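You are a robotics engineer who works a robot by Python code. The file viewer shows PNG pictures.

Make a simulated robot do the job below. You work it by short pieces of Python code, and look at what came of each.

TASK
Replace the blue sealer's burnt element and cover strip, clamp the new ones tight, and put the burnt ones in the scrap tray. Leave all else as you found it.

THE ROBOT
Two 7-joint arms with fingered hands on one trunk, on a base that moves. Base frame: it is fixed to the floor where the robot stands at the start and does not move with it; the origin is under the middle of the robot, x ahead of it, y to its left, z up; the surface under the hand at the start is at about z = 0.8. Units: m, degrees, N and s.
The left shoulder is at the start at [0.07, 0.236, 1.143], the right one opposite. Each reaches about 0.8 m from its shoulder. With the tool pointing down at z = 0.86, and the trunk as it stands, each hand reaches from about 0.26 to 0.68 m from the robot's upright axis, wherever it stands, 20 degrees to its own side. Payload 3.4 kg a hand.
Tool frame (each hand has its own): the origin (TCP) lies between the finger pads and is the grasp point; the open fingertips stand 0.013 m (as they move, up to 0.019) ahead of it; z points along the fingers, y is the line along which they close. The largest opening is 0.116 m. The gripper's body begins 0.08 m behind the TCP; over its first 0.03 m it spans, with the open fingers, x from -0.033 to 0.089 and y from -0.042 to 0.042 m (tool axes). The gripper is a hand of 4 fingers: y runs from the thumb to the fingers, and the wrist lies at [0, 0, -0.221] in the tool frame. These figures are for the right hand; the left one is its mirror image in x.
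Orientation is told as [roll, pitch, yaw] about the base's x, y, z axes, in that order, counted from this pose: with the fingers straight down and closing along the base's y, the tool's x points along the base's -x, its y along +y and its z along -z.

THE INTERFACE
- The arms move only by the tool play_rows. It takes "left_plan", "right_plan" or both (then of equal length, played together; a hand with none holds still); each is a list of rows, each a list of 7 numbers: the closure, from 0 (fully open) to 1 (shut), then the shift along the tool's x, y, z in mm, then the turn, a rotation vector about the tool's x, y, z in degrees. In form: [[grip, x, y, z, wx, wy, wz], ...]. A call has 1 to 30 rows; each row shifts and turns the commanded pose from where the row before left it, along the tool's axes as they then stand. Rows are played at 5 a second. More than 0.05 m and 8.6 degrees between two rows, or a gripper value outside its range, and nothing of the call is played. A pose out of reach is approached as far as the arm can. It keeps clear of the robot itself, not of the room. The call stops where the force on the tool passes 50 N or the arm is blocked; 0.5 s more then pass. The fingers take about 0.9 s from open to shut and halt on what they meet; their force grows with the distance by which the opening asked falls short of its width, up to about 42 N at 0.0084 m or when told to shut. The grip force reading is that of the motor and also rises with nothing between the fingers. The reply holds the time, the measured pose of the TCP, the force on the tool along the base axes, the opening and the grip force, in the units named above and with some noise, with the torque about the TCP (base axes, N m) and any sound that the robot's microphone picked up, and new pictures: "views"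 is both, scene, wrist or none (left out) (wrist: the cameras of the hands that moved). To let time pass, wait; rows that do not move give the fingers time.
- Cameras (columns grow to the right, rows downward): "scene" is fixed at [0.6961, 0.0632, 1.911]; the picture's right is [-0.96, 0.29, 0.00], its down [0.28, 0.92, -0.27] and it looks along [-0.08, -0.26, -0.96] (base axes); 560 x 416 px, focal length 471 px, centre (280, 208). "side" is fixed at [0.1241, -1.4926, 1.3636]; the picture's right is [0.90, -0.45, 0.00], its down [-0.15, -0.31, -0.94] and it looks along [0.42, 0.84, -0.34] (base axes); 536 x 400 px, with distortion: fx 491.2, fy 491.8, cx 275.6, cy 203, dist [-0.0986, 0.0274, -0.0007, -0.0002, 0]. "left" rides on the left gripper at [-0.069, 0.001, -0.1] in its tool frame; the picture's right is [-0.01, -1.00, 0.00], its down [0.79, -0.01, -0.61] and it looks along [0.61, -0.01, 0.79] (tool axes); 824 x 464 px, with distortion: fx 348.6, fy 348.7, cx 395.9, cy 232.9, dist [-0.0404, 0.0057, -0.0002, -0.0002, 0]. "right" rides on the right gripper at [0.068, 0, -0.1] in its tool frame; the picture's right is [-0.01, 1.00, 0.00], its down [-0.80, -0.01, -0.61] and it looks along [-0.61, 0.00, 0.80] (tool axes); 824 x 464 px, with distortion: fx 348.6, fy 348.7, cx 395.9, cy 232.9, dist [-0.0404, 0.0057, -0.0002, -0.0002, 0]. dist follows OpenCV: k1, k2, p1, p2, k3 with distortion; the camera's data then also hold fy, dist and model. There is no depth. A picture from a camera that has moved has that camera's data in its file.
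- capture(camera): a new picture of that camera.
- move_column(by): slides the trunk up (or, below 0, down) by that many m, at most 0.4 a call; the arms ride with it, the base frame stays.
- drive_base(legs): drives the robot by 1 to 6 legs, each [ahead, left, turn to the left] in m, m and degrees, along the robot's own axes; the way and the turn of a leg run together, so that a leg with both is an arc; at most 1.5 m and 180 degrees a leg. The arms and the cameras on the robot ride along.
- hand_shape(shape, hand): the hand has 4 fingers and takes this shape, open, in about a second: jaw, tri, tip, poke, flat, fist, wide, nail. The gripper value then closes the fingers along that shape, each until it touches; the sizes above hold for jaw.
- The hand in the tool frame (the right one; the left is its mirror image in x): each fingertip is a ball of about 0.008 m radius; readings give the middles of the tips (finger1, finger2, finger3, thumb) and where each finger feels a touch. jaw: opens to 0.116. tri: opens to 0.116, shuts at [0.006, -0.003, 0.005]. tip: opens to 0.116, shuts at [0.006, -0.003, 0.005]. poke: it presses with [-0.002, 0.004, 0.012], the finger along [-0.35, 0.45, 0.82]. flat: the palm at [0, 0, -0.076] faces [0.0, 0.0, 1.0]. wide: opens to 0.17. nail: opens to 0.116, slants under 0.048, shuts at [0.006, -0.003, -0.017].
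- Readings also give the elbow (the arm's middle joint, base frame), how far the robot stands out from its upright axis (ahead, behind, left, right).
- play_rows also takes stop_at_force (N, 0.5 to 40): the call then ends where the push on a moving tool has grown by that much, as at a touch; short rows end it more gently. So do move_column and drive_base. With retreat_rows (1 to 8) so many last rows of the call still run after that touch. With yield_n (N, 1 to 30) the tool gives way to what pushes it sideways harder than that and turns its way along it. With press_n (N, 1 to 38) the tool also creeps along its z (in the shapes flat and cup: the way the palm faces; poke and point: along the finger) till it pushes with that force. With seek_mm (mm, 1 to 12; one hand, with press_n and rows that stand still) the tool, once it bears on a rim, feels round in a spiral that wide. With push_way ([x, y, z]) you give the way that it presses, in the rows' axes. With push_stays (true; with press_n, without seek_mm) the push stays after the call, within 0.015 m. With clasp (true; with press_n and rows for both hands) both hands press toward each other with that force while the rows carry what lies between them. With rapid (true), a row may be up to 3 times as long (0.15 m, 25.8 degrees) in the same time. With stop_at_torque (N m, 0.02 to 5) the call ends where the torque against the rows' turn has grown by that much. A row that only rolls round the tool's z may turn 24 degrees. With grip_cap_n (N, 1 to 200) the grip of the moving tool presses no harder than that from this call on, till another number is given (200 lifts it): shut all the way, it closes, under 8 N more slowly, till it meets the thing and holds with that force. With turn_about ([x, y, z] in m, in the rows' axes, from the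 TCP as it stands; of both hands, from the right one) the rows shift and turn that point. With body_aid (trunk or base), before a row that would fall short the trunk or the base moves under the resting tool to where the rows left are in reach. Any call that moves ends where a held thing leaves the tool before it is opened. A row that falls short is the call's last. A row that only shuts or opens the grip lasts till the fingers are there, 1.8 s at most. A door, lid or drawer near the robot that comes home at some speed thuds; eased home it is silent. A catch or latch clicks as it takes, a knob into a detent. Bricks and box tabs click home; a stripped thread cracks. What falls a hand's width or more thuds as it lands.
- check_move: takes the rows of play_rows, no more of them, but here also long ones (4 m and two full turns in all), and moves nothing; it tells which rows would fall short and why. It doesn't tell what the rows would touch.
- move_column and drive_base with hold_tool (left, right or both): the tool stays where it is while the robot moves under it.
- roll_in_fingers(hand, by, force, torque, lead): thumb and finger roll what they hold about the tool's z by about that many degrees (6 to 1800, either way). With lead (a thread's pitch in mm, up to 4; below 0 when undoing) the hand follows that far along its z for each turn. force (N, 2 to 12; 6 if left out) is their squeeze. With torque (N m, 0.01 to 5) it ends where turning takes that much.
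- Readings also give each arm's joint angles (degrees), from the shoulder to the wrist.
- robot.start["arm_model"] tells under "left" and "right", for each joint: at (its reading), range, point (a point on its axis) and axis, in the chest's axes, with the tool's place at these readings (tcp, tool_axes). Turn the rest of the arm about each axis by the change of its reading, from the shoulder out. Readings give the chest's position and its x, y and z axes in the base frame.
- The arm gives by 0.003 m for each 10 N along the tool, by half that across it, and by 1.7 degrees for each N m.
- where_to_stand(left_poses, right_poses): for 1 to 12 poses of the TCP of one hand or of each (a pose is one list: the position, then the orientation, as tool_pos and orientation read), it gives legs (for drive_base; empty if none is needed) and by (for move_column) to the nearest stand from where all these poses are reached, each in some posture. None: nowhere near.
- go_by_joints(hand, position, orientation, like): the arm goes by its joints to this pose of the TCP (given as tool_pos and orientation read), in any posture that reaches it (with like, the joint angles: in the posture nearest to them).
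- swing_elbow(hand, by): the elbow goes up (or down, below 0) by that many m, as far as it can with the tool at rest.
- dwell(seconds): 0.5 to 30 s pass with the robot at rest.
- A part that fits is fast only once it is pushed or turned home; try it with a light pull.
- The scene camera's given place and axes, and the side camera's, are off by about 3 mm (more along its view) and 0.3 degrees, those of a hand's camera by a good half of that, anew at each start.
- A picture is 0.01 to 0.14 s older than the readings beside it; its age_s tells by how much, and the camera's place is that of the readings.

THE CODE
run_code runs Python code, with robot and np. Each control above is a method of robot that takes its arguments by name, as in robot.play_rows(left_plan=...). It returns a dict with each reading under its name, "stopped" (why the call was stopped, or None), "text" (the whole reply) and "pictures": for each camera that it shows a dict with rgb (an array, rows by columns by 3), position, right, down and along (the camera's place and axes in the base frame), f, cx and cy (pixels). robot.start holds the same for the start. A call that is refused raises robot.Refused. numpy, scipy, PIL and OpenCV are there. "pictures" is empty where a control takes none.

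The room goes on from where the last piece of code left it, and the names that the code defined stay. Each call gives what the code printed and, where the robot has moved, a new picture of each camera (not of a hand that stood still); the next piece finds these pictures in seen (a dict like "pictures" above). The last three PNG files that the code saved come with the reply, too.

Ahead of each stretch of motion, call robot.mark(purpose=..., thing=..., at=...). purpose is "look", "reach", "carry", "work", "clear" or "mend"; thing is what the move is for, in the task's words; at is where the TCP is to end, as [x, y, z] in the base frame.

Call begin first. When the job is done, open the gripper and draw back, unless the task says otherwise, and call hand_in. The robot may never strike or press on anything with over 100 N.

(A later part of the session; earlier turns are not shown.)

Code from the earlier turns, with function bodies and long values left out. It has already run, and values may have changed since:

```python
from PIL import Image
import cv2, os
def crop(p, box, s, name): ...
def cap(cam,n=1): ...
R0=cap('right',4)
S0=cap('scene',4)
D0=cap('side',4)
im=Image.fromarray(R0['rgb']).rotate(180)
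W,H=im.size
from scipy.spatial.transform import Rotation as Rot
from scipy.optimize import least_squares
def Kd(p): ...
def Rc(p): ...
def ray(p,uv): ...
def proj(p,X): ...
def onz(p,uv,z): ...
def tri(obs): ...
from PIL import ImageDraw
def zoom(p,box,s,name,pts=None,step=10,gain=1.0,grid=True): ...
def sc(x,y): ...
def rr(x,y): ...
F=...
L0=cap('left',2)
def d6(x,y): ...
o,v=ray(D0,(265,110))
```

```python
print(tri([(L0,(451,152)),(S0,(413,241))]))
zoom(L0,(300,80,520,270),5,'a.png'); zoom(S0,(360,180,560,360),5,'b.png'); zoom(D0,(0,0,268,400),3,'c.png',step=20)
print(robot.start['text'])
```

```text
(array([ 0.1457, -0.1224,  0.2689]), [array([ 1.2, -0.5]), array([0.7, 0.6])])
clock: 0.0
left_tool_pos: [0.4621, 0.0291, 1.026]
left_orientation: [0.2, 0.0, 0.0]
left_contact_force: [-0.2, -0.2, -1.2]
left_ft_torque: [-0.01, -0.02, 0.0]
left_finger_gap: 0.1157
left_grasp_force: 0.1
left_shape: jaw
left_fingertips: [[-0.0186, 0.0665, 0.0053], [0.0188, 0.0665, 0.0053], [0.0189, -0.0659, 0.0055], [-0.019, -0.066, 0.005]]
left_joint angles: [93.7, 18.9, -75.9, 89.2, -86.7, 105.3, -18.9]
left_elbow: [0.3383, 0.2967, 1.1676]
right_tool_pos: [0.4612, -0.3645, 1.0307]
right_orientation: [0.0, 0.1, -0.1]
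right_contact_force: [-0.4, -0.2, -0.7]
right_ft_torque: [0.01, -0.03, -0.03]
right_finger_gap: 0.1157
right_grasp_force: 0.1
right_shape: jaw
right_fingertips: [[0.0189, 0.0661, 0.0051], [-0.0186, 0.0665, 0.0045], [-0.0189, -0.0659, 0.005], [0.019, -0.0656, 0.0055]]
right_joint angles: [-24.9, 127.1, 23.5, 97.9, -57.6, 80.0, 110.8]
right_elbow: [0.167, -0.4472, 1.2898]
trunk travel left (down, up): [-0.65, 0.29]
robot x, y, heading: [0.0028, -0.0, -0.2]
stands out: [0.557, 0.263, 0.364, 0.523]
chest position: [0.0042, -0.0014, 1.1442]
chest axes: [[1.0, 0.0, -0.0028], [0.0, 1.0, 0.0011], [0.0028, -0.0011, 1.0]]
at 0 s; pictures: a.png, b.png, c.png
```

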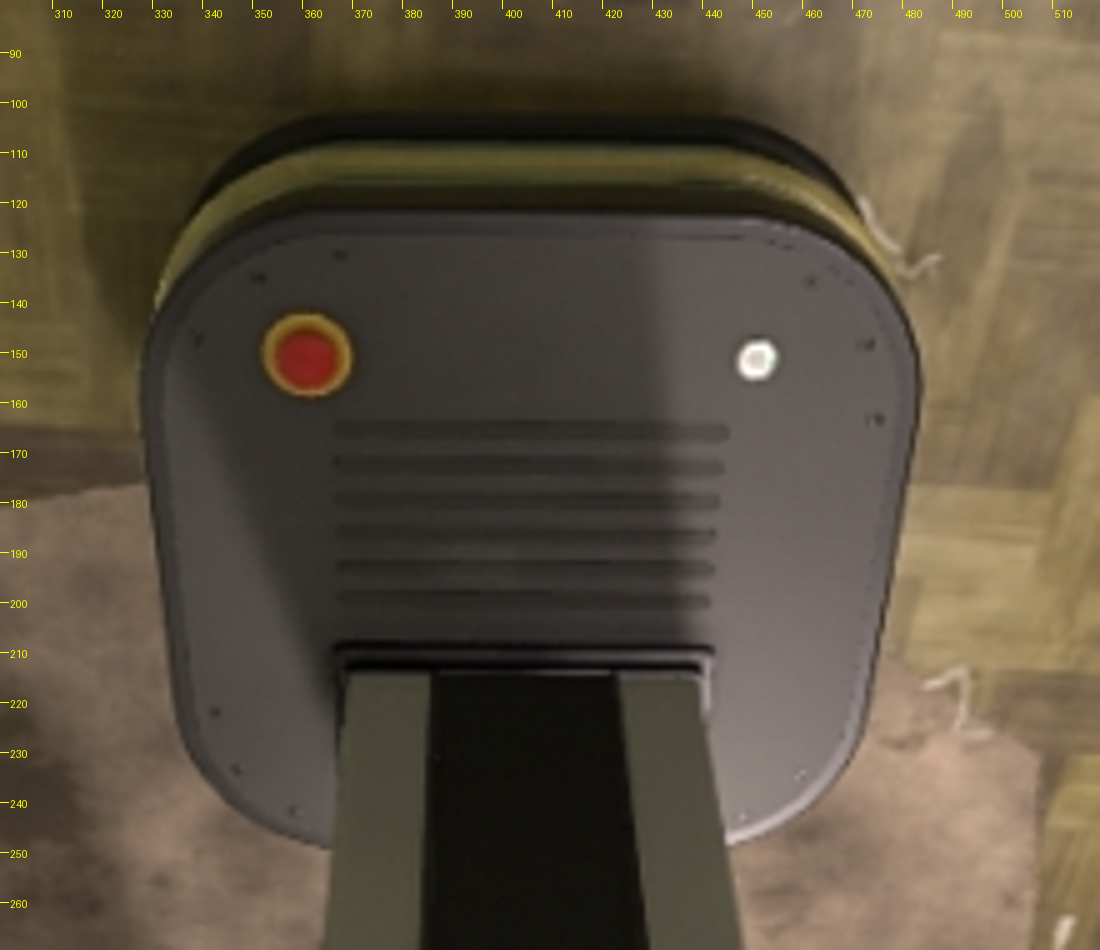

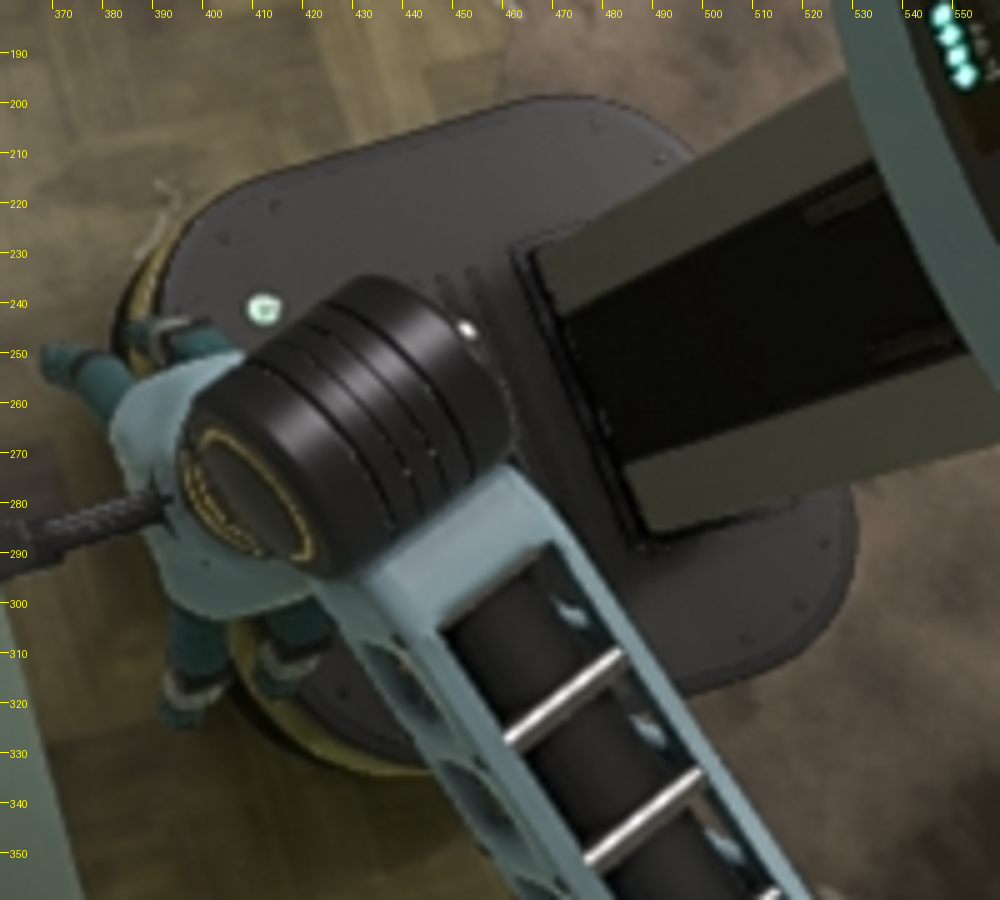

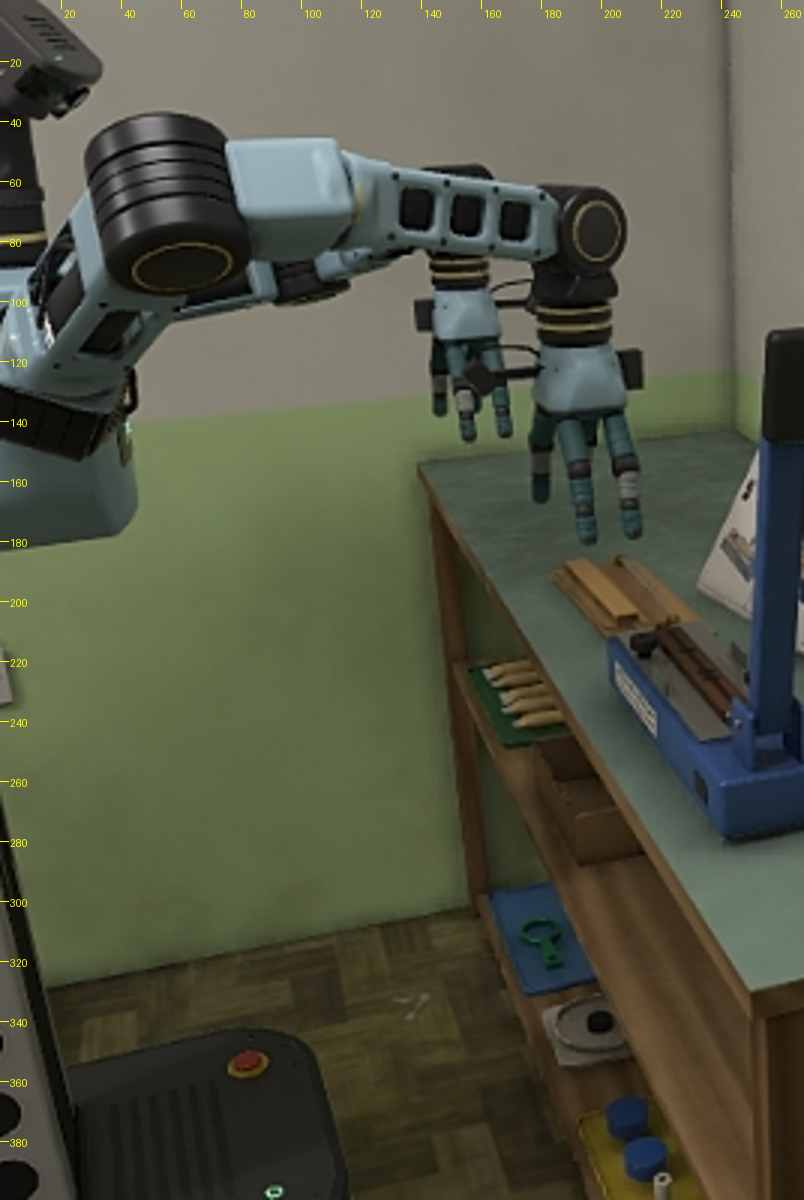

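```python
for uv in [(405,122),(450,123),(468,129),(480,143),(484,158),(473,225),(460,243),(328,155),(335,136),(350,124)]: print(uv,onz(L0,uv,0.265))
AM=robot.start['arm_model']
def fk(side,q):
    m=AM[side]; T=np.eye(4); pts=[]
    for i in range(7):
        p=np.array(m['point'][i]);a=np.array(m['axis'][i]);a=a/np.linalg.norm(a)
        pts.append((T@np.r_[p,1])[:3])
        R=Rot.from_rotvec(a*np.radians(q[i]-m['at'][i])).as_matrix(); A=np.eye(4);A[:3,:3]=R;A[:3,3]=p-R@p; T=T@A
    tcp=(T@np.r_[m['tcp'],1])[:3]; Rt=T[:3,:3]@np.array(m['tool_axes']).T
    return tcp,Rt,np.array(pts)
R00=np.diag([-1.,1,-1])
def ori(r,p,y): return Rot.from_euler('xyz',[r,p,y],degrees=True).as_matrix()@R00
def eul(R): return Rot.from_matrix(R@R00).as_euler('xyz',degrees=True)
for s in('left','right'):
    t,R,p=fk(s,AM[s]['at']); print(np.linalg.norm(p[3]-p[1]),np.linalg.norm(p[5]-p[3]))
    q=np.array(AM[s]['at']);
    for e in (2,20,45,90,144):
        q[3]=e; t,R,p=fk(s,q); print(e,np.linalg.norm(p[5]-p[1]))
r=robot.where_to_stand(left_poses=[[0.531,-0.3,0.872,0,0,0],[0.592,-0.425,0.872,0,0,0],[0.561,-0.363,0.86,0,0,-93],[0.64,0.0,0.815,0,0,-93],[0.80,-0.63,0.82,0,0,-20]])
print(r)
```

```text
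(405, 122) [0.2218 0.0039 0.265 ]
(450, 123) [ 0.2207 -0.1096  0.265 ]
(468, 129) [ 0.2058 -0.1572  0.265 ]
(480, 143) [ 0.1687 -0.1936  0.265 ]
(484, 158) [ 0.1264 -0.2109  0.265 ]
(473, 225) [-0.0961 -0.213   0.265 ]
(460, 243) [-0.1675 -0.1817  0.265 ]
(328, 155) [0.1305 0.207  0.265 ]
(335, 136) [0.1835 0.1834 0.265 ]
(350, 124) [0.2154 0.1426 0.265 ]
0.27498679968318485 0.30489586746953456
2 0.5779397133905172
20 0.5782530895728543
45 0.5551940103719896
90 0.4491224755176705
144 0.23466622716261173
0.2749936908367172 0.30484599390511924
2 0.5779053565745952
20 0.5782024204502342
45 0.5551226003227593
90 0.4490220202223624
144 0.2345485834351005
{'stopped': None, 'text': 'legs: [[0.15, -0.375, 0.0], [0.0, 0.0, -90.0]]\nby: -0.2', 'legs': [[0.15, -0.375, 0.0], [0.0, 0.0, -90.0]], 'by': -0.2, 'pictures': {}}
at 0 s; pictures: scene, side
```

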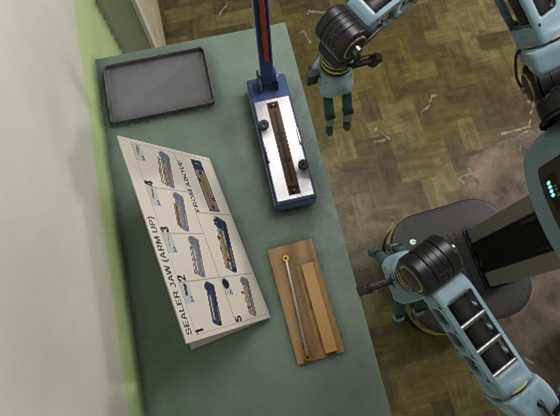

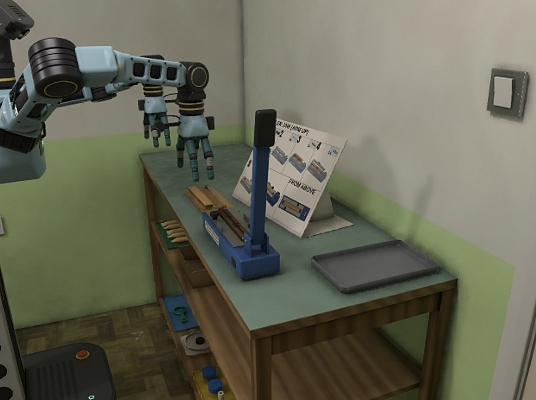

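```python
TH=np.radians(-3.5); C0=np.array([0.561,-0.363,0.])
def Rz(d): return Rot.from_euler('z',d,degrees=True).as_matrix()
def T2W(a,b,z): return C0+Rz(np.degrees(TH))@np.array([a,b,z])
def W2T(p): return Rz(-np.degrees(TH))@(np.array(p)-C0)
ST=robot.start; LOG=[]
def pose(side,r=None):
    r=r or ST; return np.array(r[side+'_tool_pos'],float),ori(*r[side+'_orientation'])
from scipy.interpolate import PchipInterpolator
def path(p0,R0,way,n=None,v=0.035,w=7.0,ease=True):
    """way: list of (pos,R); smooth path through them, returns list of poses"""
    Ps=np.array([p0]+[np.array(x[0],float) for x in way]); Rs=[R0]+[x[1] for x in way]
    seg=[max(np.linalg.norm(Ps[i+1]-Ps[i])/v,np.degrees(Rot.from_matrix(Rs[i].T@Rs[i+1]).magnitude())/w,1e-3) for i in range(len(way))]
    t=np.r_[0,np.cumsum(seg)]
    if n is None: n=max(1,int(np.ceil(t[-1]*(1.15 if ease else 1)-1e-6)))
    u=np.linspace(0,1,n+1)[1:]
    if ease and n>3: u=0.7*u+0.3*(3*u**2-2*u**3)
    f=PchipInterpolator(t,Ps) if len(way)>1 else (lambda s:Ps[0]+(Ps[1]-Ps[0])*s/t[-1])
    out=[]
    for s in u*t[-1]:
        i=min(np.searchsorted(t,s,side='right')-1,len(way)-1); k=(s-t[i])/(t[i+1]-t[i])
        out.append((np.array(f(s)),Rs[i]@Rot.from_rotvec(Rot.from_matrix(Rs[i].T@Rs[i+1]).as_rotvec()*k).as_matrix()))
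    return out
def rows(p0,R0,poses,g):
    if np.isscalar(g): g=[g]*len(poses)
    out=[];p,R=p0,R0
    for (q,Q),gg in zip(poses,g):
        out.append([float(gg)]+[float(x) for x in R.T@(q-p)*1000]+[float(x) for x in np.degrees(Rot.from_matrix(R.T@Q).as_rotvec())]); p,R=q,Q
    return out
def rmax(rw): a=np.array(rw); return len(rw),np.linalg.norm(a[:,1:4],axis=1).max().round(1),np.linalg.norm(a[:,4:],axis=1).max().round(1)
def ik(side,pc,Rc_,q0,elb=None):
    rg=np.array(AM[side]['range'])
    def f(q):
        t,R,p=fk(side,q); e=np.r_[(t-pc)*1000,np.degrees(Rot.from_matrix(R.T@Rc_).as_rotvec())*5,(q-q0)*0.01]
        if elb is not None: e=np.r_[e,(p[3][2]-elb)*30]
        return e
    s=least_squares(f,np.clip(q0,rg[:,0]+.1,rg[:,1]-.1),bounds=(rg[:,0],rg[:,1])); return s.x,np.linalg.norm(s.fun[:6])
ROB=T2W(-0.399,-0.26,0); HD=-18.5; print(ROB)
def W2C(p,R=None,rob=ROB,hd=HD): 
    q=Rz(-hd)@(np.array(p)-rob); return q if R is None else (q,Rz(-hd)@R)
# resting pose of right hand (its camera faces the sealer)
az=43; el=8
h=np.array([np.cos(np.radians(az)),np.sin(np.radians(az)),0]); zt=h*np.cos(np.radians(el))-np.array([0,0,1])*np.sin(np.radians(el))
xt=h*np.sin(np.radians(el))+np.array([0,0,1])*np.cos(np.radians(el)); Robs=Rz(-3.5)@np.array([xt,np.cross(zt,xt),zt]).T
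cam=T2W(-0.225,-0.2,0.975); pobs=cam-Robs@np.array([0.068,0,-0.1]); print('obs tcp',W2T(pobs))
pR,RR=W2C(pobs,Robs); print(pR,eul(RR))
for q0 in ([-25,127,23,98,-57,80,110],[0,30,0,110,0,0,0],[0,40,40,110,90,30,-90],[0,40,40,110,-90,30,-90]):
    q,e=ik('right',pR-[0,0,1.144],RR,np.array(q0,float)); print(q.round(0),round(e,2),fk('right',q)[2][[3,5]])
fake={'position':cam,'right':Robs@[-0.01,1,0],'down':Robs@[-0.795,-0.01,-0.607],'along':Robs@[-0.607,0,0.795],'f':348.6,'cx':395.9,'cy':232.9}
print(proj(fake,[T2W(0,-0.114,.862),T2W(0,.114,.862),T2W(-.034,.062,.87),T2W(.035,-.06,.87)]))
q=np.array(AM['left']['at'])
for nm,P_,yw in [('pre',T2W(-0.03,0.062,0.96),0),('nutN',T2W(-0.034,0.062,0.875),0),('nutF',T2W(0.035,-0.06,0.875),0),('ctr',T2W(0,0,0.865),86.5),('fr',T2W(0.2,-0.1,0.82),160),('tray',T2W(0.235,-0.242,0.815),160),('new',T2W(0.057,0.369,0.82),86.5)]:
    p_,R_=W2C(P_,ori(0,0,yw)); q,e=ik('left',p_-[0,0,1.144],R_,q,elb=0.0); el_=fk('left',q)[2][3]
    print(nm,q.round(0),round(e,2),W2T(Rz(HD)@el_+ROB+[0,0,1.144]))
```

```text
[ 0.1469 -0.5982  0.    ]
obs tcp [-0.1595 -0.1389  0.8937]
[0.2    0.1789 0.8937] [   0.   82. -122.]
[-66. 147.  40. 144. 134.  35.  47.] 191.05 [[ 0.2942 -0.3682  0.0787]
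 [ 0.2469 -0.1348 -0.1117]]
[-47.   4. -54. 125.  24. -16.  30.] 0.0 [[-0.1235 -0.2295 -0.198 ]
 [ 0.0839 -0.007  -0.2195]]
[-25.  16. -68. 125. 143.  20. -71.] 0.0 [[-0.0385 -0.2847 -0.2486]
 [ 0.0838 -0.007  -0.2195]]
[ -46.    5.  -55.  125. -161.   16. -143.] 0.01 [[-0.1178 -0.2351 -0.2033]
 [ 0.0838 -0.007  -0.2195]]
[[530.117  114.8529]
 [319.8542  42.4331]
 [324.9415  55.1534]
 [491.5348  68.0707]]
pre [ 92. 113. -83. 136. -84.  97. -48.] 0.0 [-0.2837  0.2268  1.1437]
nutN [ 87. 114. -98. 137. -97.  82. -48.] 0.0 [-0.2861  0.2267  1.1442]
nutF [  94.   81. -104.  127.  -95.   82.  -25.] 0.0 [-0.1343  0.1894  1.1419]
ctr [ 84.  97. -97. 133. -98.  80.  52.] 0.0 [-0.2055  0.2186  1.1405]
fr [  92.   47. -113.   77.  -84.   70.  117.] 0.0 [-0.0276  0.0761  1.1416]
tray [  93.   14. -126.   45.  -62.   68.  114.] 0.01 [ 0.0003 -0.0773  1.1398]
new [  87.   93. -111.   53.  -75.   71.  -27.] 0.01 [-0.1889  0.2136  1.1327]
at 0 s; pictures: none, as the robot has not moved
```

```python
az=41; el=1
h=np.array([np.cos(np.radians(az)),np.sin(np.radians(az)),0]); zt=h*np.cos(np.radians(el))-np.array([0,0,1])*np.sin(np.radians(el))
xt=h*np.sin(np.radians(el))+np.array([0,0,1])*np.cos(np.radians(el)); Robs=Rz(-3.5)@np.array([xt,np.cross(zt,xt),zt]).T
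cam=T2W(-0.225,-0.19,0.962); pobs=cam-Robs@np.array([0.068,0,-0.1]); print('obs tcp',W2T(pobs), W2T(pobs+Robs@[0,-0.074,0.013]))
pR,RR=W2C(pobs,Robs); print(pR,eul(RR))
fake={'position':cam,'right':Robs@[-0.01,1,0],'down':Robs@[-0.795,-0.01,-0.607],'along':Robs@[-0.607,0,0.795],'f':348.6,'cx':395.9,'cy':232.9}
print(proj(fake,[T2W(0,-0.114,.862),T2W(0,.114,.862),T2W(-.034,.062,.87),T2W(.035,-.06,.87)]))
pL,RL=W2C(T2W(-0.034,0.062,0.965),ori(0,0,-3.5)); print(pL,eul(RL))
p0,R0_=pose('right'); p1,R1=pose('left')
N=22
rR=rows(p0,R0_,path(p0,R0_,[(pR,RR)],n=N),0); rL=rows(p1,R1,path(p1,R1,[(pL,RL)],n=N),0.5)
print(rmax(rR),rmax(rL))
print(robot.check_move(left_plan=rL,right_plan=rR)['text'])
o,v=ray(D0,(43,175)); print(o+v*(-0.12-o[1])/v[1])
c=robot.capture(camera='left'); print(c.keys())
```

```text
obs tcp [-0.1504 -0.1252  0.8923] [-0.1892 -0.0608  0.892 ]
[0.2052 0.1946 0.8923] [   0.   89. -124.]
[[531.5797 145.377 ]
 [315.7246  84.234 ]
 [321.4739  94.1779]
 [487.8913 103.2833]]
[0.2692 0.4055 0.965 ] [ 0.  0. 15.]
(22, np.float64(32.9), np.float64(7.4)) (22, np.float64(22.3), np.float64(0.8))
right hand would fall short: row 14, 15, 16, 17, 18, 19, 20, 21, 22 (row 14: joint 1, 4 at its end (1 is at the shoulder); short by 0.011 m and 2.0 degrees; another posture of the arm reaches the last pose; with body_aid the robot looks for a place from which the rows are in reach)
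left fingertips at the last pose, as now bent (base frame): [[0.269, 0.476, 0.959], [0.232, 0.466, 0.959], [0.266, 0.338, 0.96], [0.303, 0.348, 0.96]]
right fingertips at the last pose, as now bent (base frame): [[0.262, 0.163, 0.911], [0.261, 0.162, 0.873], [0.152, 0.236, 0.872], [0.152, 0.237, 0.91]]
[ 0.1161 -0.12    0.9951]
dict_keys(['stopped', 'text', 'taken', 'pictures'])
at 0 s; pictures: scene, side
```

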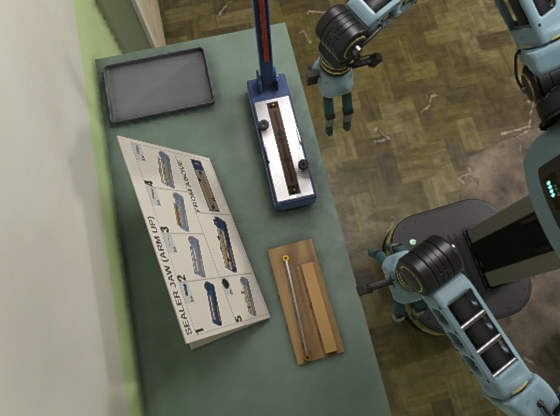

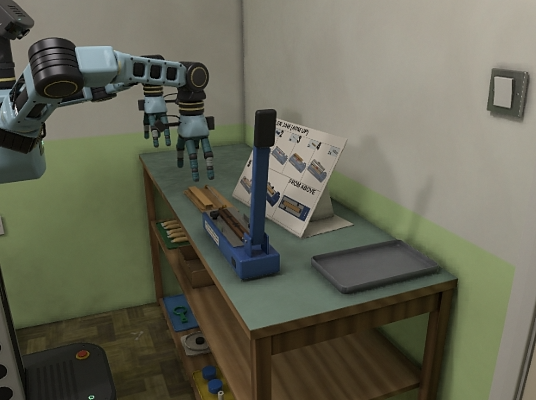

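```python
def slerp(A,B,k): return A@Rot.from_rotvec(Rot.from_matrix(A.T@B).as_rotvec()*k).as_matrix()
for wm,k in [((0.27,-0.24,0.96),0.5),((0.27,-0.15,0.98),0.6),((0.26,-0.28,0.92),0.55)]:
    Rm=slerp(R0_,RR,k); pm=np.array(wm)+Rm[:,2]*0.221
    ps=path(p0,R0_,[(pm,Rm),(pR,RR)],n=24); rR=rows(p0,R0_,ps,0)
    mx=max((p+R@np.array([x,y,0.013]))[0]-(0.4847+0.0615*((p+R@np.array([x,y,0.013]))[1]+0.064)) for p,R in ps[4:] for x in(-.033,.033) for y in (-.074,.074))
    print(pm,rmax(rR),mx); print(robot.check_move(right_plan=rR)['text'])
qa=np.array(AM['right']['at']); qb,e=ik('right',pR-[0,0,1.144],RR,np.array([-25,16,-68,125,-37,-20,109.])); print(qb,e)
for k in np.linspace(0,1,9):
    t,R,p=fk('right',qa+(qb-qa)*k); print(t+[0,0,1.144],p[5]+[0,0,1.144])
```

```text
[ 0.2617 -0.0689  0.8204] (24, np.float64(35.9), np.float64(7.3)) -0.04799600819587779
right hand would fall short: row 13, 15, 16, 17, 18, 19, 20, 21, 22, 23, 24 (row 13: joint 1 at its end (1 is at the shoulder); short by 0.015 m and 3.0 degrees; another posture of the arm reaches the last pose; with body_aid the robot looks for a place from which the rows are in reach)
right fingertips at the last pose, as now bent (base frame): [[0.261, 0.163, 0.911], [0.261, 0.162, 0.873], [0.152, 0.236, 0.872], [0.152, 0.236, 0.91]]
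[0.2809 0.0412 0.8696] (24, np.float64(35.7), np.float64(7.0)) -0.023913879920256342
right hand would fall short: row 13, 15, 16, 17, 18, 19, 20, 21, 22, 23, 24 (row 13: joint 1 at its end (1 is at the shoulder); short by 0.007 m and 2.0 degrees; another posture of the arm reaches the last pose; with body_aid the robot looks for a place from which the rows are in reach)
right fingertips at the last pose, as now bent (base frame): [[0.261, 0.163, 0.911], [0.261, 0.162, 0.873], [0.152, 0.236, 0.872], [0.152, 0.236, 0.91]]
[ 0.2606 -0.0979  0.7948] (24, np.float64(34.5), np.float64(6.8)) -0.04259150281513863
right hand would fall short: row 14, 15, 16, 17, 18, 19, 20, 21, 22, 23, 24 (row 14: joint 1, 2 at its end (1 is at the shoulder); short by 0.024 m and 5.0 degrees; another posture of the arm reaches the last pose; with body_aid the robot looks for a place from which the rows are in reach)
right fingertips at the last pose, as now bent (base frame): [[0.261, 0.163, 0.911], [0.261, 0.162, 0.873], [0.152, 0.236, 0.872], [0.152, 0.237, 0.91]]
[-33.8388   8.5717 -61.2375 117.3607 -41.9912  -3.669  106.7493] 0.00189046317895467
[ 0.4553 -0.3623  1.0343] [ 0.4542 -0.3619  1.2557]
[ 0.4282 -0.3748  0.9368] [ 0.4291 -0.4353  1.1498]
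[ 0.3884 -0.3514  0.8442] [ 0.3814 -0.4654  1.0339]
[ 0.3421 -0.2937  0.7687] [ 0.3187 -0.4486  0.9251]
[ 0.296  -0.2077  0.7207] [ 0.2505 -0.3886  0.8399]
[ 0.2559 -0.1033  0.7075] [ 0.1863 -0.2962  0.7908]
[0.2262 0.0074 0.7326] [ 0.1341 -0.1871  0.7849]
[0.2093 0.1109 0.7957] [ 0.0988 -0.0791  0.8221]
[0.2052 0.1946 0.8923] [0.0815 0.011  0.8961]
at 0 s; pictures: scene, side
```

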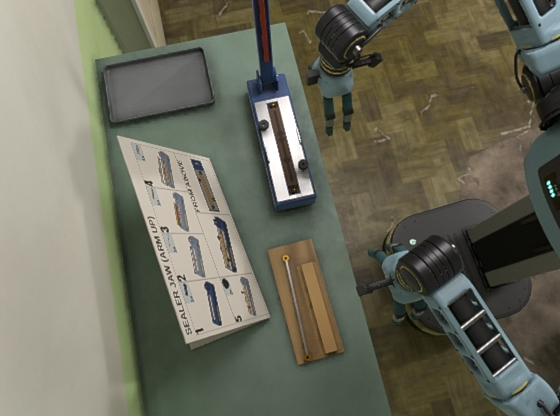

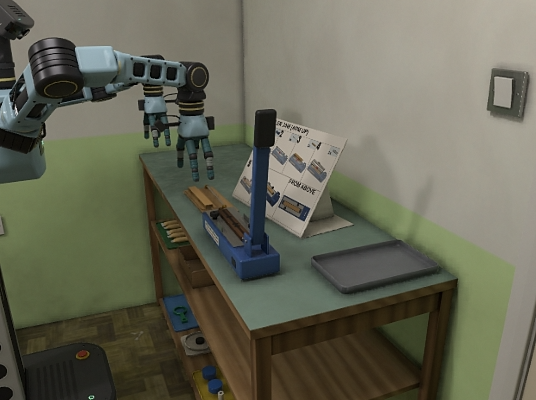

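```python
def show(r,sides=('left',),full=False):
    global ST
    ST=r; LOG.append(r)
    if full: print(r['text']); return
    print('t',r['clock'],'stopped',r['stopped'])
    for s in sides:
        print(s,'W',r[s+'_tool_pos'],'T',W2T(r[s+'_tool_pos']),r[s+'_orientation'],'F',r[s+'_contact_force'],'Tq',r[s+'_ft_torque'],'gap',r[s+'_finger_gap'],'gf',r[s+'_grasp_force'])
        print('   q',r[s+'_joint angles'],'elbow T',W2T(r[s+'_elbow']),'tips',r[s+'_fingertips'])
    known=set(robot.start.keys())
    for k in r:
        if k not in known: print('  ',k,r[k])
    for l in r['text'].split('\n'):
        if l.split(':')[0] not in r: print('  |',l)
robot.mark(purpose='clear',thing="right arm, tucked in for the drive past the sealer's upright arm",at=[float(x) for x in pR])
r=robot.swing_elbow(hand='right',by=-0.16); show(r,('right',))
p0,R0_=pose('right')
for wm,k in [((0.28,-0.19,1.05),0.5),((0.27,-0.24,0.98),0.5)]:
    Rm=slerp(R0_,RR,k); pm=np.array(wm)+Rm[:,2]*0.221
    ps=path(p0,R0_,[(pm,Rm),(pR,RR)],n=22); rR=rows(p0,R0_,ps,0)
    print(pm,rmax(rR)); print(robot.check_move(right_plan=rR)['text'])
```

```text
t 1.5 stopped None
right W [0.461, -0.3649, 1.031] T [-0.0997 -0.008   1.031 ] [0.1, 0.2, -0.1] F [0.5, 0.1, 0.0] Tq [0.0, 0.04, 0.0] gap 0.1157 gf 0.2
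   q [-64.2, 110.7, 77.7, 98.0, -79.4, 100.5, 118.9] elbow T [-0.3697 -0.1426  1.1926] tips [[0.0189, 0.0661, 0.0051], [-0.0186, 0.0665, 0.0045], [-0.0189, -0.0659, 0.005], [0.019, -0.0656, 0.0055]]
   right hand out of reach, approached as far as the arm can row 1
[ 0.2716 -0.0187  0.9106] (22, np.float64(38.0), np.float64(7.9))
right hand would fall short: row 13, 14, 15, 16, 17, 18, 19, 20, 21, 22 (row 13: joint 4 at its end (1 is at the shoulder); short by 0.029 m and 8.0 degrees; another posture of the arm reaches the last pose; with body_aid the robot looks for a place from which the rows are in reach)
right fingertips at the last pose, as now bent (base frame): [[0.262, 0.163, 0.91], [0.262, 0.162, 0.872], [0.152, 0.236, 0.871], [0.153, 0.237, 0.909]]
[ 0.2616 -0.0687  0.8406] (22, np.float64(38.4), np.float64(7.8))
right hand would fall short: row 12, 14, 15, 16, 17, 18, 19, 20, 21, 22 (row 12: joint 1 at its end (1 is at the shoulder); short by 0.007 m and 2.0 degrees; another posture of the arm reaches the last pose; with body_aid the robot looks for a place from which the rows are in reach)
right fingertips at the last pose, as now bent (base frame): [[0.262, 0.163, 0.909], [0.262, 0.162, 0.871], [0.152, 0.236, 0.871], [0.153, 0.237, 0.909]]
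at 2 s; pictures: scene, side
```

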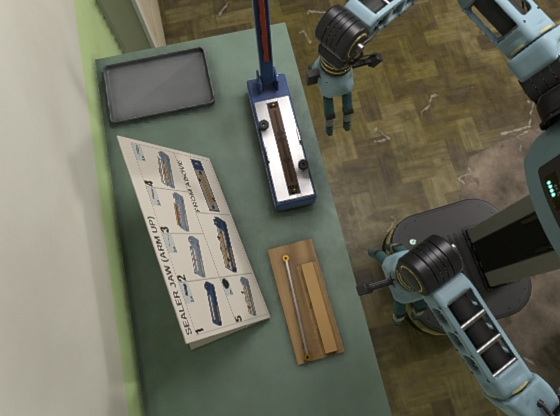

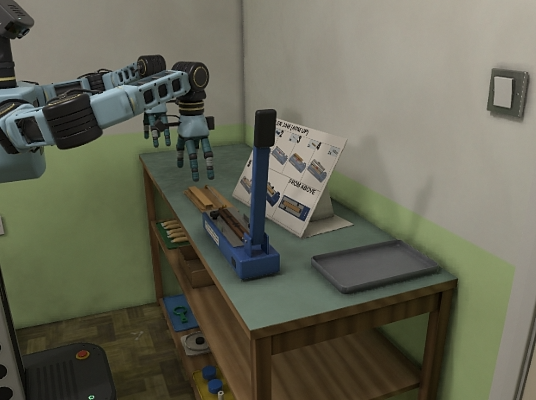

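```python
def chest(r=None):
    r=r or ST; return np.array(r['chest position']),np.array(r['chest axes']).T
def fkw(side,q,r=None):
    c,A=chest(r); t,R,p=fk(side,q); return c+A@t,A@R,c+p@A.T
qa=np.array(ST['right_joint angles'])
for bump,qe in [(0,qb),(20,qb),(30,qb)]:
  for qe in (qb,np.array([-45,5,-55,118,-45,-5,105.])):
    qe,_=ik('right',pR-[0,0,1.144],RR,qe)
    ps=[]
    N=26
    t0,Q0,_=fkw('right',qa); t1,Q1,_=fkw('right',qe)
    for u in np.linspace(0,1,N+1)[1:]:
        k=0.7*u+0.3*(3*u*u-2*u**3); q=qa+(qe-qa)*k; q[3]+=bump*np.sin(np.pi*k); t,R,_=fkw('right',q); ps.append((t+(1-k)*(p0-t0)+k*(pR-t1),R))
    ps[-1]=(pR,RR)
    rR=rows(p0,R0_,ps,0); print(bump,qe.round(),rmax(rR)); print(np.array([p for p,R in ps])[::4].round(3).tolist())
    try: print(robot.check_move(right_plan=rR)['text'][:400])
    except Exception as e: print(e)
```

```text
0 [-34.   9. -61. 117. -42.  -4. 107.] (26, np.float64(43.7), np.float64(7.3))
[[0.454, -0.375, 1.011], [0.41, -0.401, 0.914], [0.345, -0.374, 0.806], [0.286, -0.271, 0.724], [0.25, -0.114, 0.706], [0.232, 0.049, 0.761], [0.212, 0.173, 0.865]]
every row is in reach
right fingertips at the last pose, as now bent (base frame): [[0.262, 0.163, 0.909], [0.262, 0.163, 0.871], [0.152, 0.236, 0.871], [0.152, 0.237, 0.909]]
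0 [-34.   9. -61. 117. -42.  -4. 107.] (26, np.float64(43.7), np.float64(7.3))
[[0.454, -0.375, 1.011], [0.41, -0.401, 0.914], [0.345, -0.373, 0.806], [0.286, -0.271, 0.725], [0.25, -0.114, 0.706], [0.232, 0.049, 0.761], [0.212, 0.173, 0.865]]
every row is in reach
right fingertips at the last pose, as now bent (base frame): [[0.262, 0.163, 0.909], [0.262, 0.162, 0.871], [0.152, 0.236, 0.871], [0.152, 0.237, 0.909]]
20 [-34.   9. -61. 117. -42.  -4. 107.] (26, np.float64(34.3), np.float64(8.6))
[[0.45, -0.367, 1.01], [0.386, -0.35, 0.914], [0.309, -0.268, 0.841], [0.269, -0.152, 0.827], [0.267, -0.049, 0.837], [0.256, 0.057, 0.847], [0.217, 0.17, 0.88]]
every row is in reach
right fingertips at the last pose, as now bent (base frame): [[0.262, 0.163, 0.909], [0.262, 0.162, 0.871], [0.152, 0.236, 0.87], [0.153, 0.237, 0.908]]
20 [-34.   9. -61. 117. -42.  -4. 107.] (26, np.float64(34.3), np.float64(8.6))
[[0.45, -0.367, 1.01], [0.386, -0.35, 0.914], [0.309, -0.268, 0.841], [0.269, -0.152, 0.827], [0.267, -0.049, 0.837], [0.256, 0.057, 0.847], [0.217, 0.17, 0.88]]
every row is in reach
right fingertips at the last pose, as now bent (base frame): [[0.262, 0.163, 0.909], [0.262, 0.162, 0.871], [0.152, 0.236, 0.87], [0.153, 0.237, 0.908]]
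30 [-34.   9. -61. 117. -42.  -4. 107.] (26, np.float64(38.1), np.float64(9.2))
[[0.448, -0.364, 1.009], [0.371, -0.326, 0.914], [0.28, -0.221, 0.862], [0.245, -0.103, 0.884], [0.263, -0.026, 0.907], [0.264, 0.057, 0.89], [0.22, 0.169, 0.887]]
every row is in reach
right fingertips at the last pose, as now bent (base frame): [[0.262, 0.163, 0.909], [0.261, 0.162, 0.871], [0.152, 0.236, 0.87], [0.152, 0.237, 0.908]]
30 [-34.   9. -61. 117. -42.  -4. 107.] (26, np.float64(38.1), np.float64(9.2))
[[0.448, -0.364, 1.009], [0.37, -0.326, 0.914], [0.28, -0.221, 0.862], [0.245, -0.103, 0.884], [0.263, -0.026, 0.908], [0.264, 0.057, 0.89], [0.22, 0.169, 0.887]]
every row is in reach
right fingertips at the last pose, as now bent (base frame): [[0.262, 0.163, 0.909], [0.262, 0.163, 0.871], [0.152, 0.236, 0.871], [0.153, 0.237, 0.909]]
at 2 s; pictures: scene, side
```

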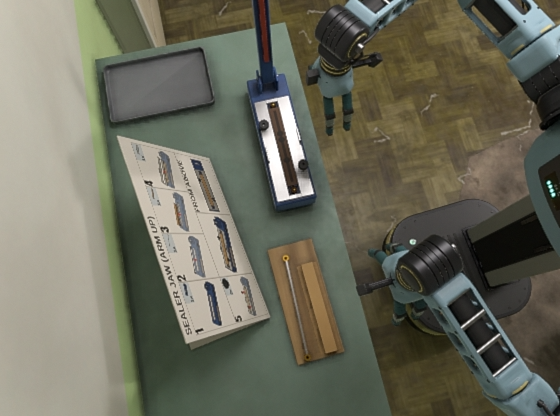

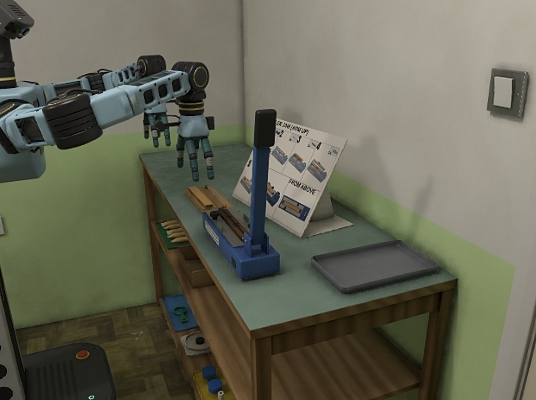

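```python
N=27; ps=[]; qe=qb
t0,Q0,_=fkw('right',qa); t1,Q1,_=fkw('right',qe)
for u in np.linspace(0,1,N+1)[1:]:
    k=0.7*u+0.3*(3*u*u-2*u**3); q=qa+(qe-qa)*k; q[3]+=18*np.sin(np.pi*k); t,R,_=fkw('right',q); ps.append((t+(1-k)*(p0-t0)+k*(pR-t1),R))
ps[-1]=(pR,RR); rR=rows(p0,R0_,ps,0)
p1,R1=pose('left'); rL=rows(p1,R1,path(p1,R1,[(pL,RL)],n=N),list(np.linspace(0.05,0.55,N)))
print(rmax(rR),rmax(rL)); ck=robot.check_move(left_plan=rL,right_plan=rR)['text']; print(ck[:200])
assert ck.startswith('every')
robot.mark(purpose='reach',thing='near thumb nut of the clamp',at=[float(x) for x in T2W(-0.034,0.062,0.965)])
r=robot.hand_shape(shape='tip',hand='left'); show(r)
r=robot.play_rows(left_plan=rL,right_plan=rR); show(r,('left','right')); print(r['stands out'],r['chest position'])
```

```text
(27, np.float64(32.5), np.float64(8.1)) (27, np.float64(18.2), np.float64(0.6))
every row is in reach
left fingertips at the last pose, as now bent (base frame): [[0.27, 0.476, 0.959], [0.233, 0.466, 0.959], [0.267, 0.338, 0.96], [0.304, 0.348, 0.96]]
right fingertips at the last
t 2.4 stopped None
left W [0.4617, 0.0291, 1.0261] T [-0.1231  0.3853  1.0261] [0.2, 0.1, 0.0] F [0.8, 0.1, 1.0] Tq [-0.01, -0.01, -0.01] gap 0.1157 gf 0.1
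   q [93.6, 18.9, -76.0, 89.3, -86.8, 105.2, -18.8] elbow T [-0.263   0.6484  1.1715] tips [[-0.0186, 0.0665, 0.0053], [0.0188, 0.0665, 0.0053], [0.0189, -0.0659, 0.0055], [-0.019, -0.066, 0.005]]
t 9.1 stopped None
left W [0.2671, 0.4069, 0.966] T [-0.3404  0.7505  0.966 ] [-0.6, 0.0, 14.8] F [-0.8, 0.1, 1.2] Tq [-0.02, -0.04, -0.04] gap 0.0515 gf 0.0
   q [89.8, 115.6, -79.9, 137.5, -82.3, 96.3, -52.6] elbow T [-0.6379  0.8195  1.1492] tips [[-0.0193, 0.034, 0.0039], [0.019, 0.034, 0.0047], [0.0188, -0.0344, 0.0046], [-0.0188, -0.0333, 0.0043]]
right W [0.2058, 0.197, 0.8925] T [-0.3887  0.5373  0.8925] [21.4, 89.0, -102.4] F [0.4, 0.5, 0.0] Tq [0.02, -0.02, 0.0] gap 0.1157 gf 0.1
   q [-29.4, 10.9, -64.9, 117.4, -68.3, -7.5, 135.7] elbow T [-0.6208  0.0611  0.901 ] tips [[0.0189, 0.0661, 0.0051], [-0.0186, 0.0665, 0.0045], [-0.0189, -0.0659, 0.005], [0.019, -0.0656, 0.0055]]
   left joints allow a turn about the tool's z of [120.0, -220.0]
   right joints allow a turn about the tool's z of [160.0, -360.0]
[0.362, 0.263, 0.56, 0.33] [0.0004, 0.0007, 1.1433]
at 9 s; pictures: scene, right, left, side
```

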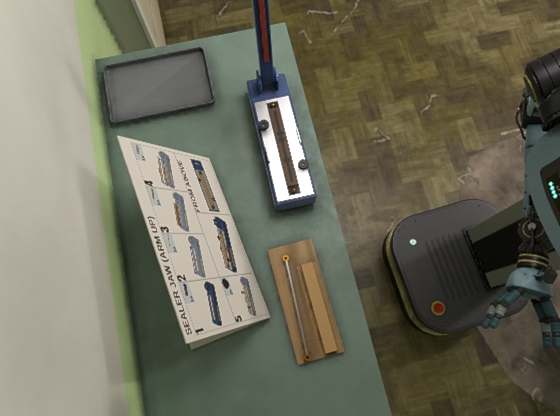

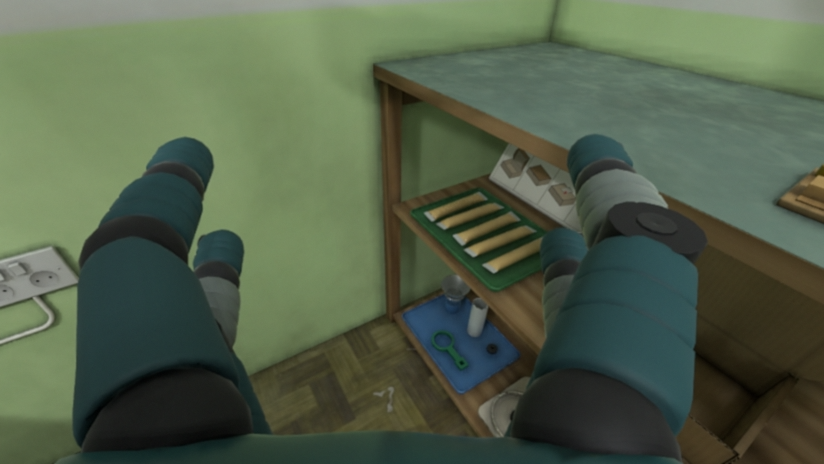

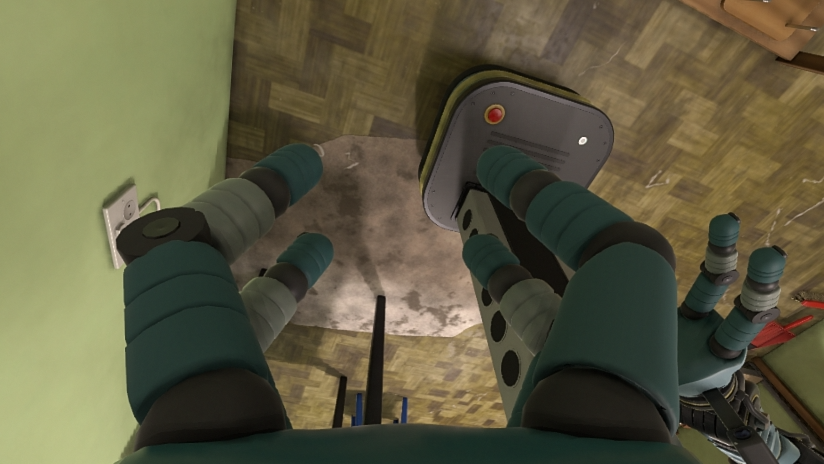

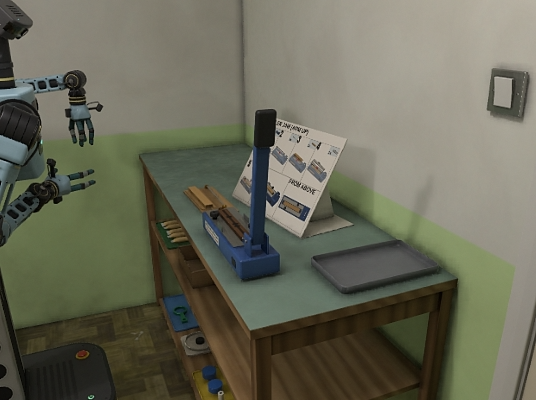

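```python
def leg(x,y,hd):
    x0,y0,h0=ST['robot x, y, heading']; d=Rz(-h0)@np.array([x-x0,y-y0,0]); th=np.radians(hd-h0)
    if abs(th)<1e-4: return [float(d[0]),float(d[1]),0.]
    V=np.array([[np.sin(th)/th,-(1-np.cos(th))/th],[(1-np.cos(th))/th,np.sin(th)/th]]); s=np.linalg.solve(V,d[:2]); return [float(s[0]),float(s[1]),float(hd-h0)]
lg=leg(0.07,-0.56,HD); print(lg)
r=robot.drive_base(legs=[lg]); show(r,('left','right')); print(r['robot x, y, heading'],r['chest position'])
VL=[];VR=[]
def snap(tag,n=2,right=True):
    p=cap('left',n); p['tag']=tag; p['pose']=pose('left'); p['tips']=ST['left_fingertips']; VL.append(p)
    if right: q=cap('right',n); q['tag']=tag; q['pose']=pose('right'); VR.append(q); return p,q
    return p
l,q=snap('drive1'); Image.fromarray(l['rgb']).save('a.png'); Image.fromarray(q['rgb']).save('b.png')
```

```text
[0.1579581300591805, -0.5439515208792257, -18.3]
t 12.5 stopped None
left W [0.4538, -0.2583, 0.9653] T [-0.1134  0.098   0.9653] [-0.5, 0.0, -3.0] F [0.0, 0.3, 0.5] Tq [-0.02, -0.02, 0.02] gap 0.0515 gf 0.1
   q [89.7, 115.4, -79.8, 137.4, -82.3, 96.4, -52.5] elbow T [-0.3741  0.2553  1.1493] tips [[-0.0193, 0.034, 0.0039], [0.019, 0.034, 0.0047], [0.0188, -0.0344, 0.0046], [-0.0188, -0.0333, 0.0043]]
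right W [0.3286, -0.4394, 0.8918] T [-0.2273 -0.0904  0.8918] [24.0, 89.0, -117.6] F [-0.1, -0.3, 0.7] Tq [0.0, 0.0, 0.01] gap 0.1157 gf 0.1
   q [-29.3, 10.7, -65.0, 117.2, -68.2, -7.5, 135.6] elbow T [-0.5932 -0.4715  0.9004] tips [[0.0189, 0.0661, 0.0051], [-0.0186, 0.0665, 0.0045], [-0.0189, -0.0659, 0.005], [0.019, -0.0656, 0.0055]]
[0.0707, -0.5637, -17.9] [0.0737, -0.5613, 1.144]
at 13 s; pictures: scene, right, left, side, a.png, b.png
```

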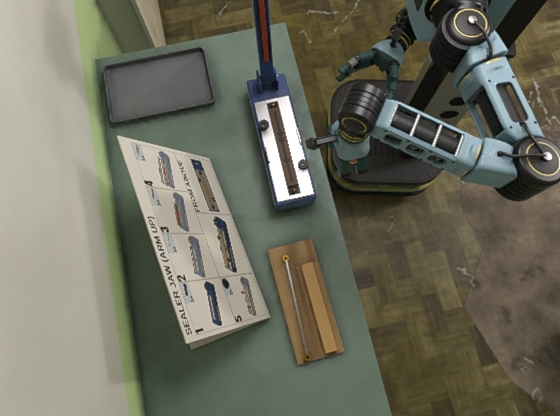

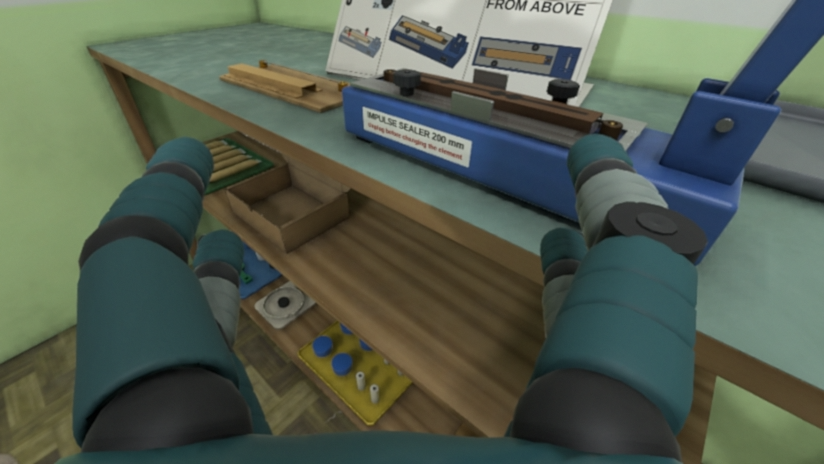

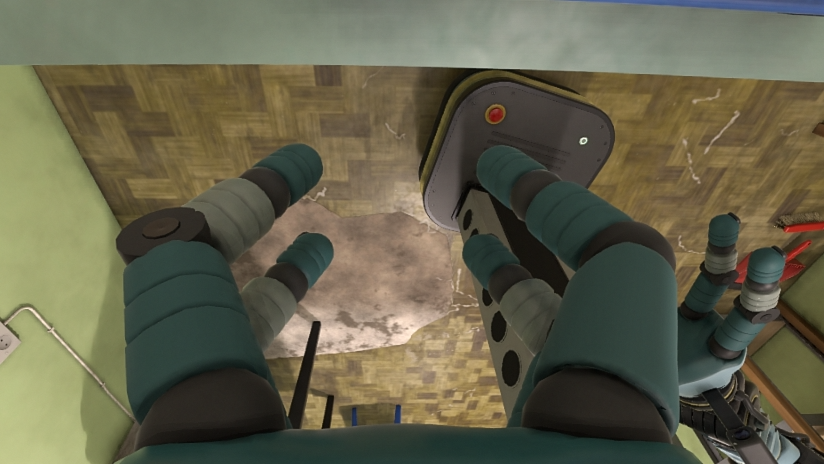

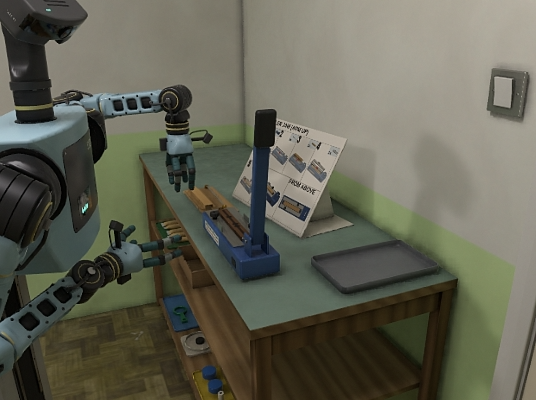

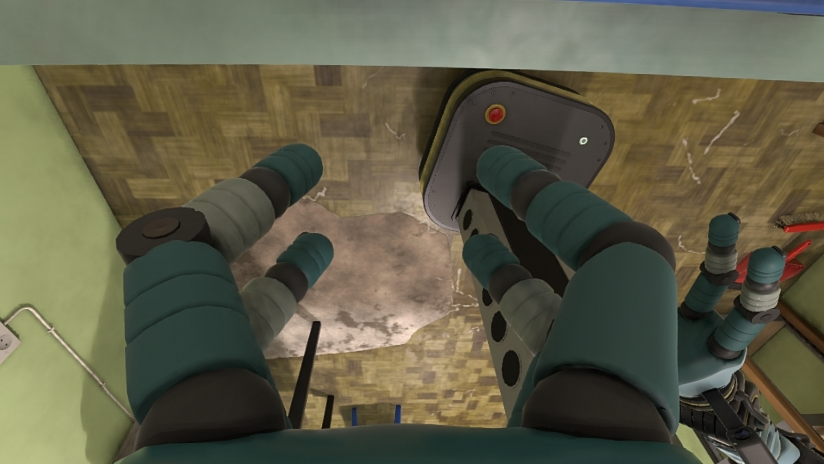

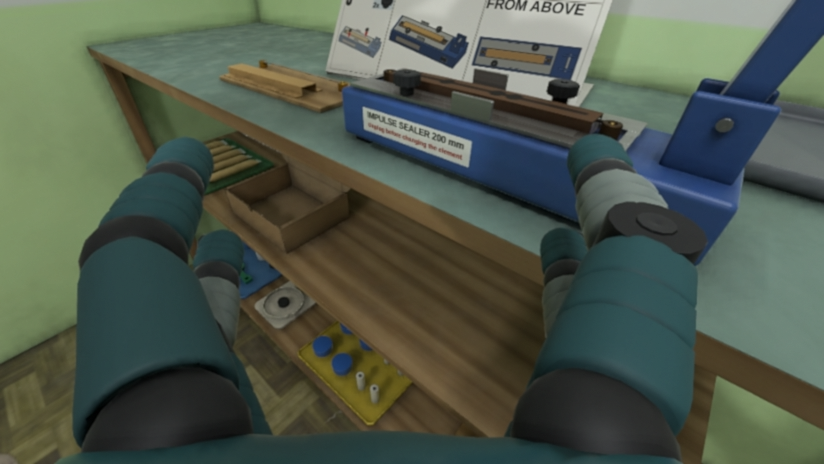

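```python
lg=leg(ROB[0],ROB[1],HD); print(lg)
r=robot.drive_base(legs=[lg]); show(r,('left','right')); print(r['robot x, y, heading'],r['chest position'])
l,q=snap('stand',3); zoom(l,(150,0,700,230),2.5,'a.png',step=20); zoom(q,(260,20,660,220),3.5,'b.png',step=20)
```

```text
[0.08312329076312146, -0.008941875181228244, -0.6000000000000014]
t 14.0 stopped None
left W [0.5336, -0.2996, 0.9654] T [-0.0312  0.0616  0.9654] [-0.4, 0.1, -3.7] F [0.6, 0.9, 0.2] Tq [0.02, -0.01, 0.0] gap 0.0515 gf 0.0
   q [89.8, 115.3, -79.8, 137.5, -82.3, 96.4, -52.4] elbow T [-0.2872  0.2216  1.1464] tips [[-0.0193, 0.034, 0.0039], [0.019, 0.034, 0.0047], [0.0188, -0.0344, 0.0046], [-0.0188, -0.0333, 0.0043]]
right W [0.4101, -0.4782, 0.8912] T [-0.1436 -0.1242  0.8912] [17.3, 89.2, -125.1] F [0.2, 0.0, -0.4] Tq [-0.01, -0.04, 0.03] gap 0.1157 gf 0.0
   q [-29.3, 10.8, -64.9, 117.3, -68.2, -7.5, 135.6] elbow T [-0.5145 -0.4974  0.9008] tips [[0.0189, 0.0661, 0.0051], [-0.0186, 0.0665, 0.0045], [-0.0189, -0.0659, 0.005], [0.019, -0.0656, 0.0055]]
[0.1518, -0.5968, -18.7] [0.1509, -0.5977, 1.1426]
at 14 s; pictures: scene, right, left, side, a.png, b.png
```

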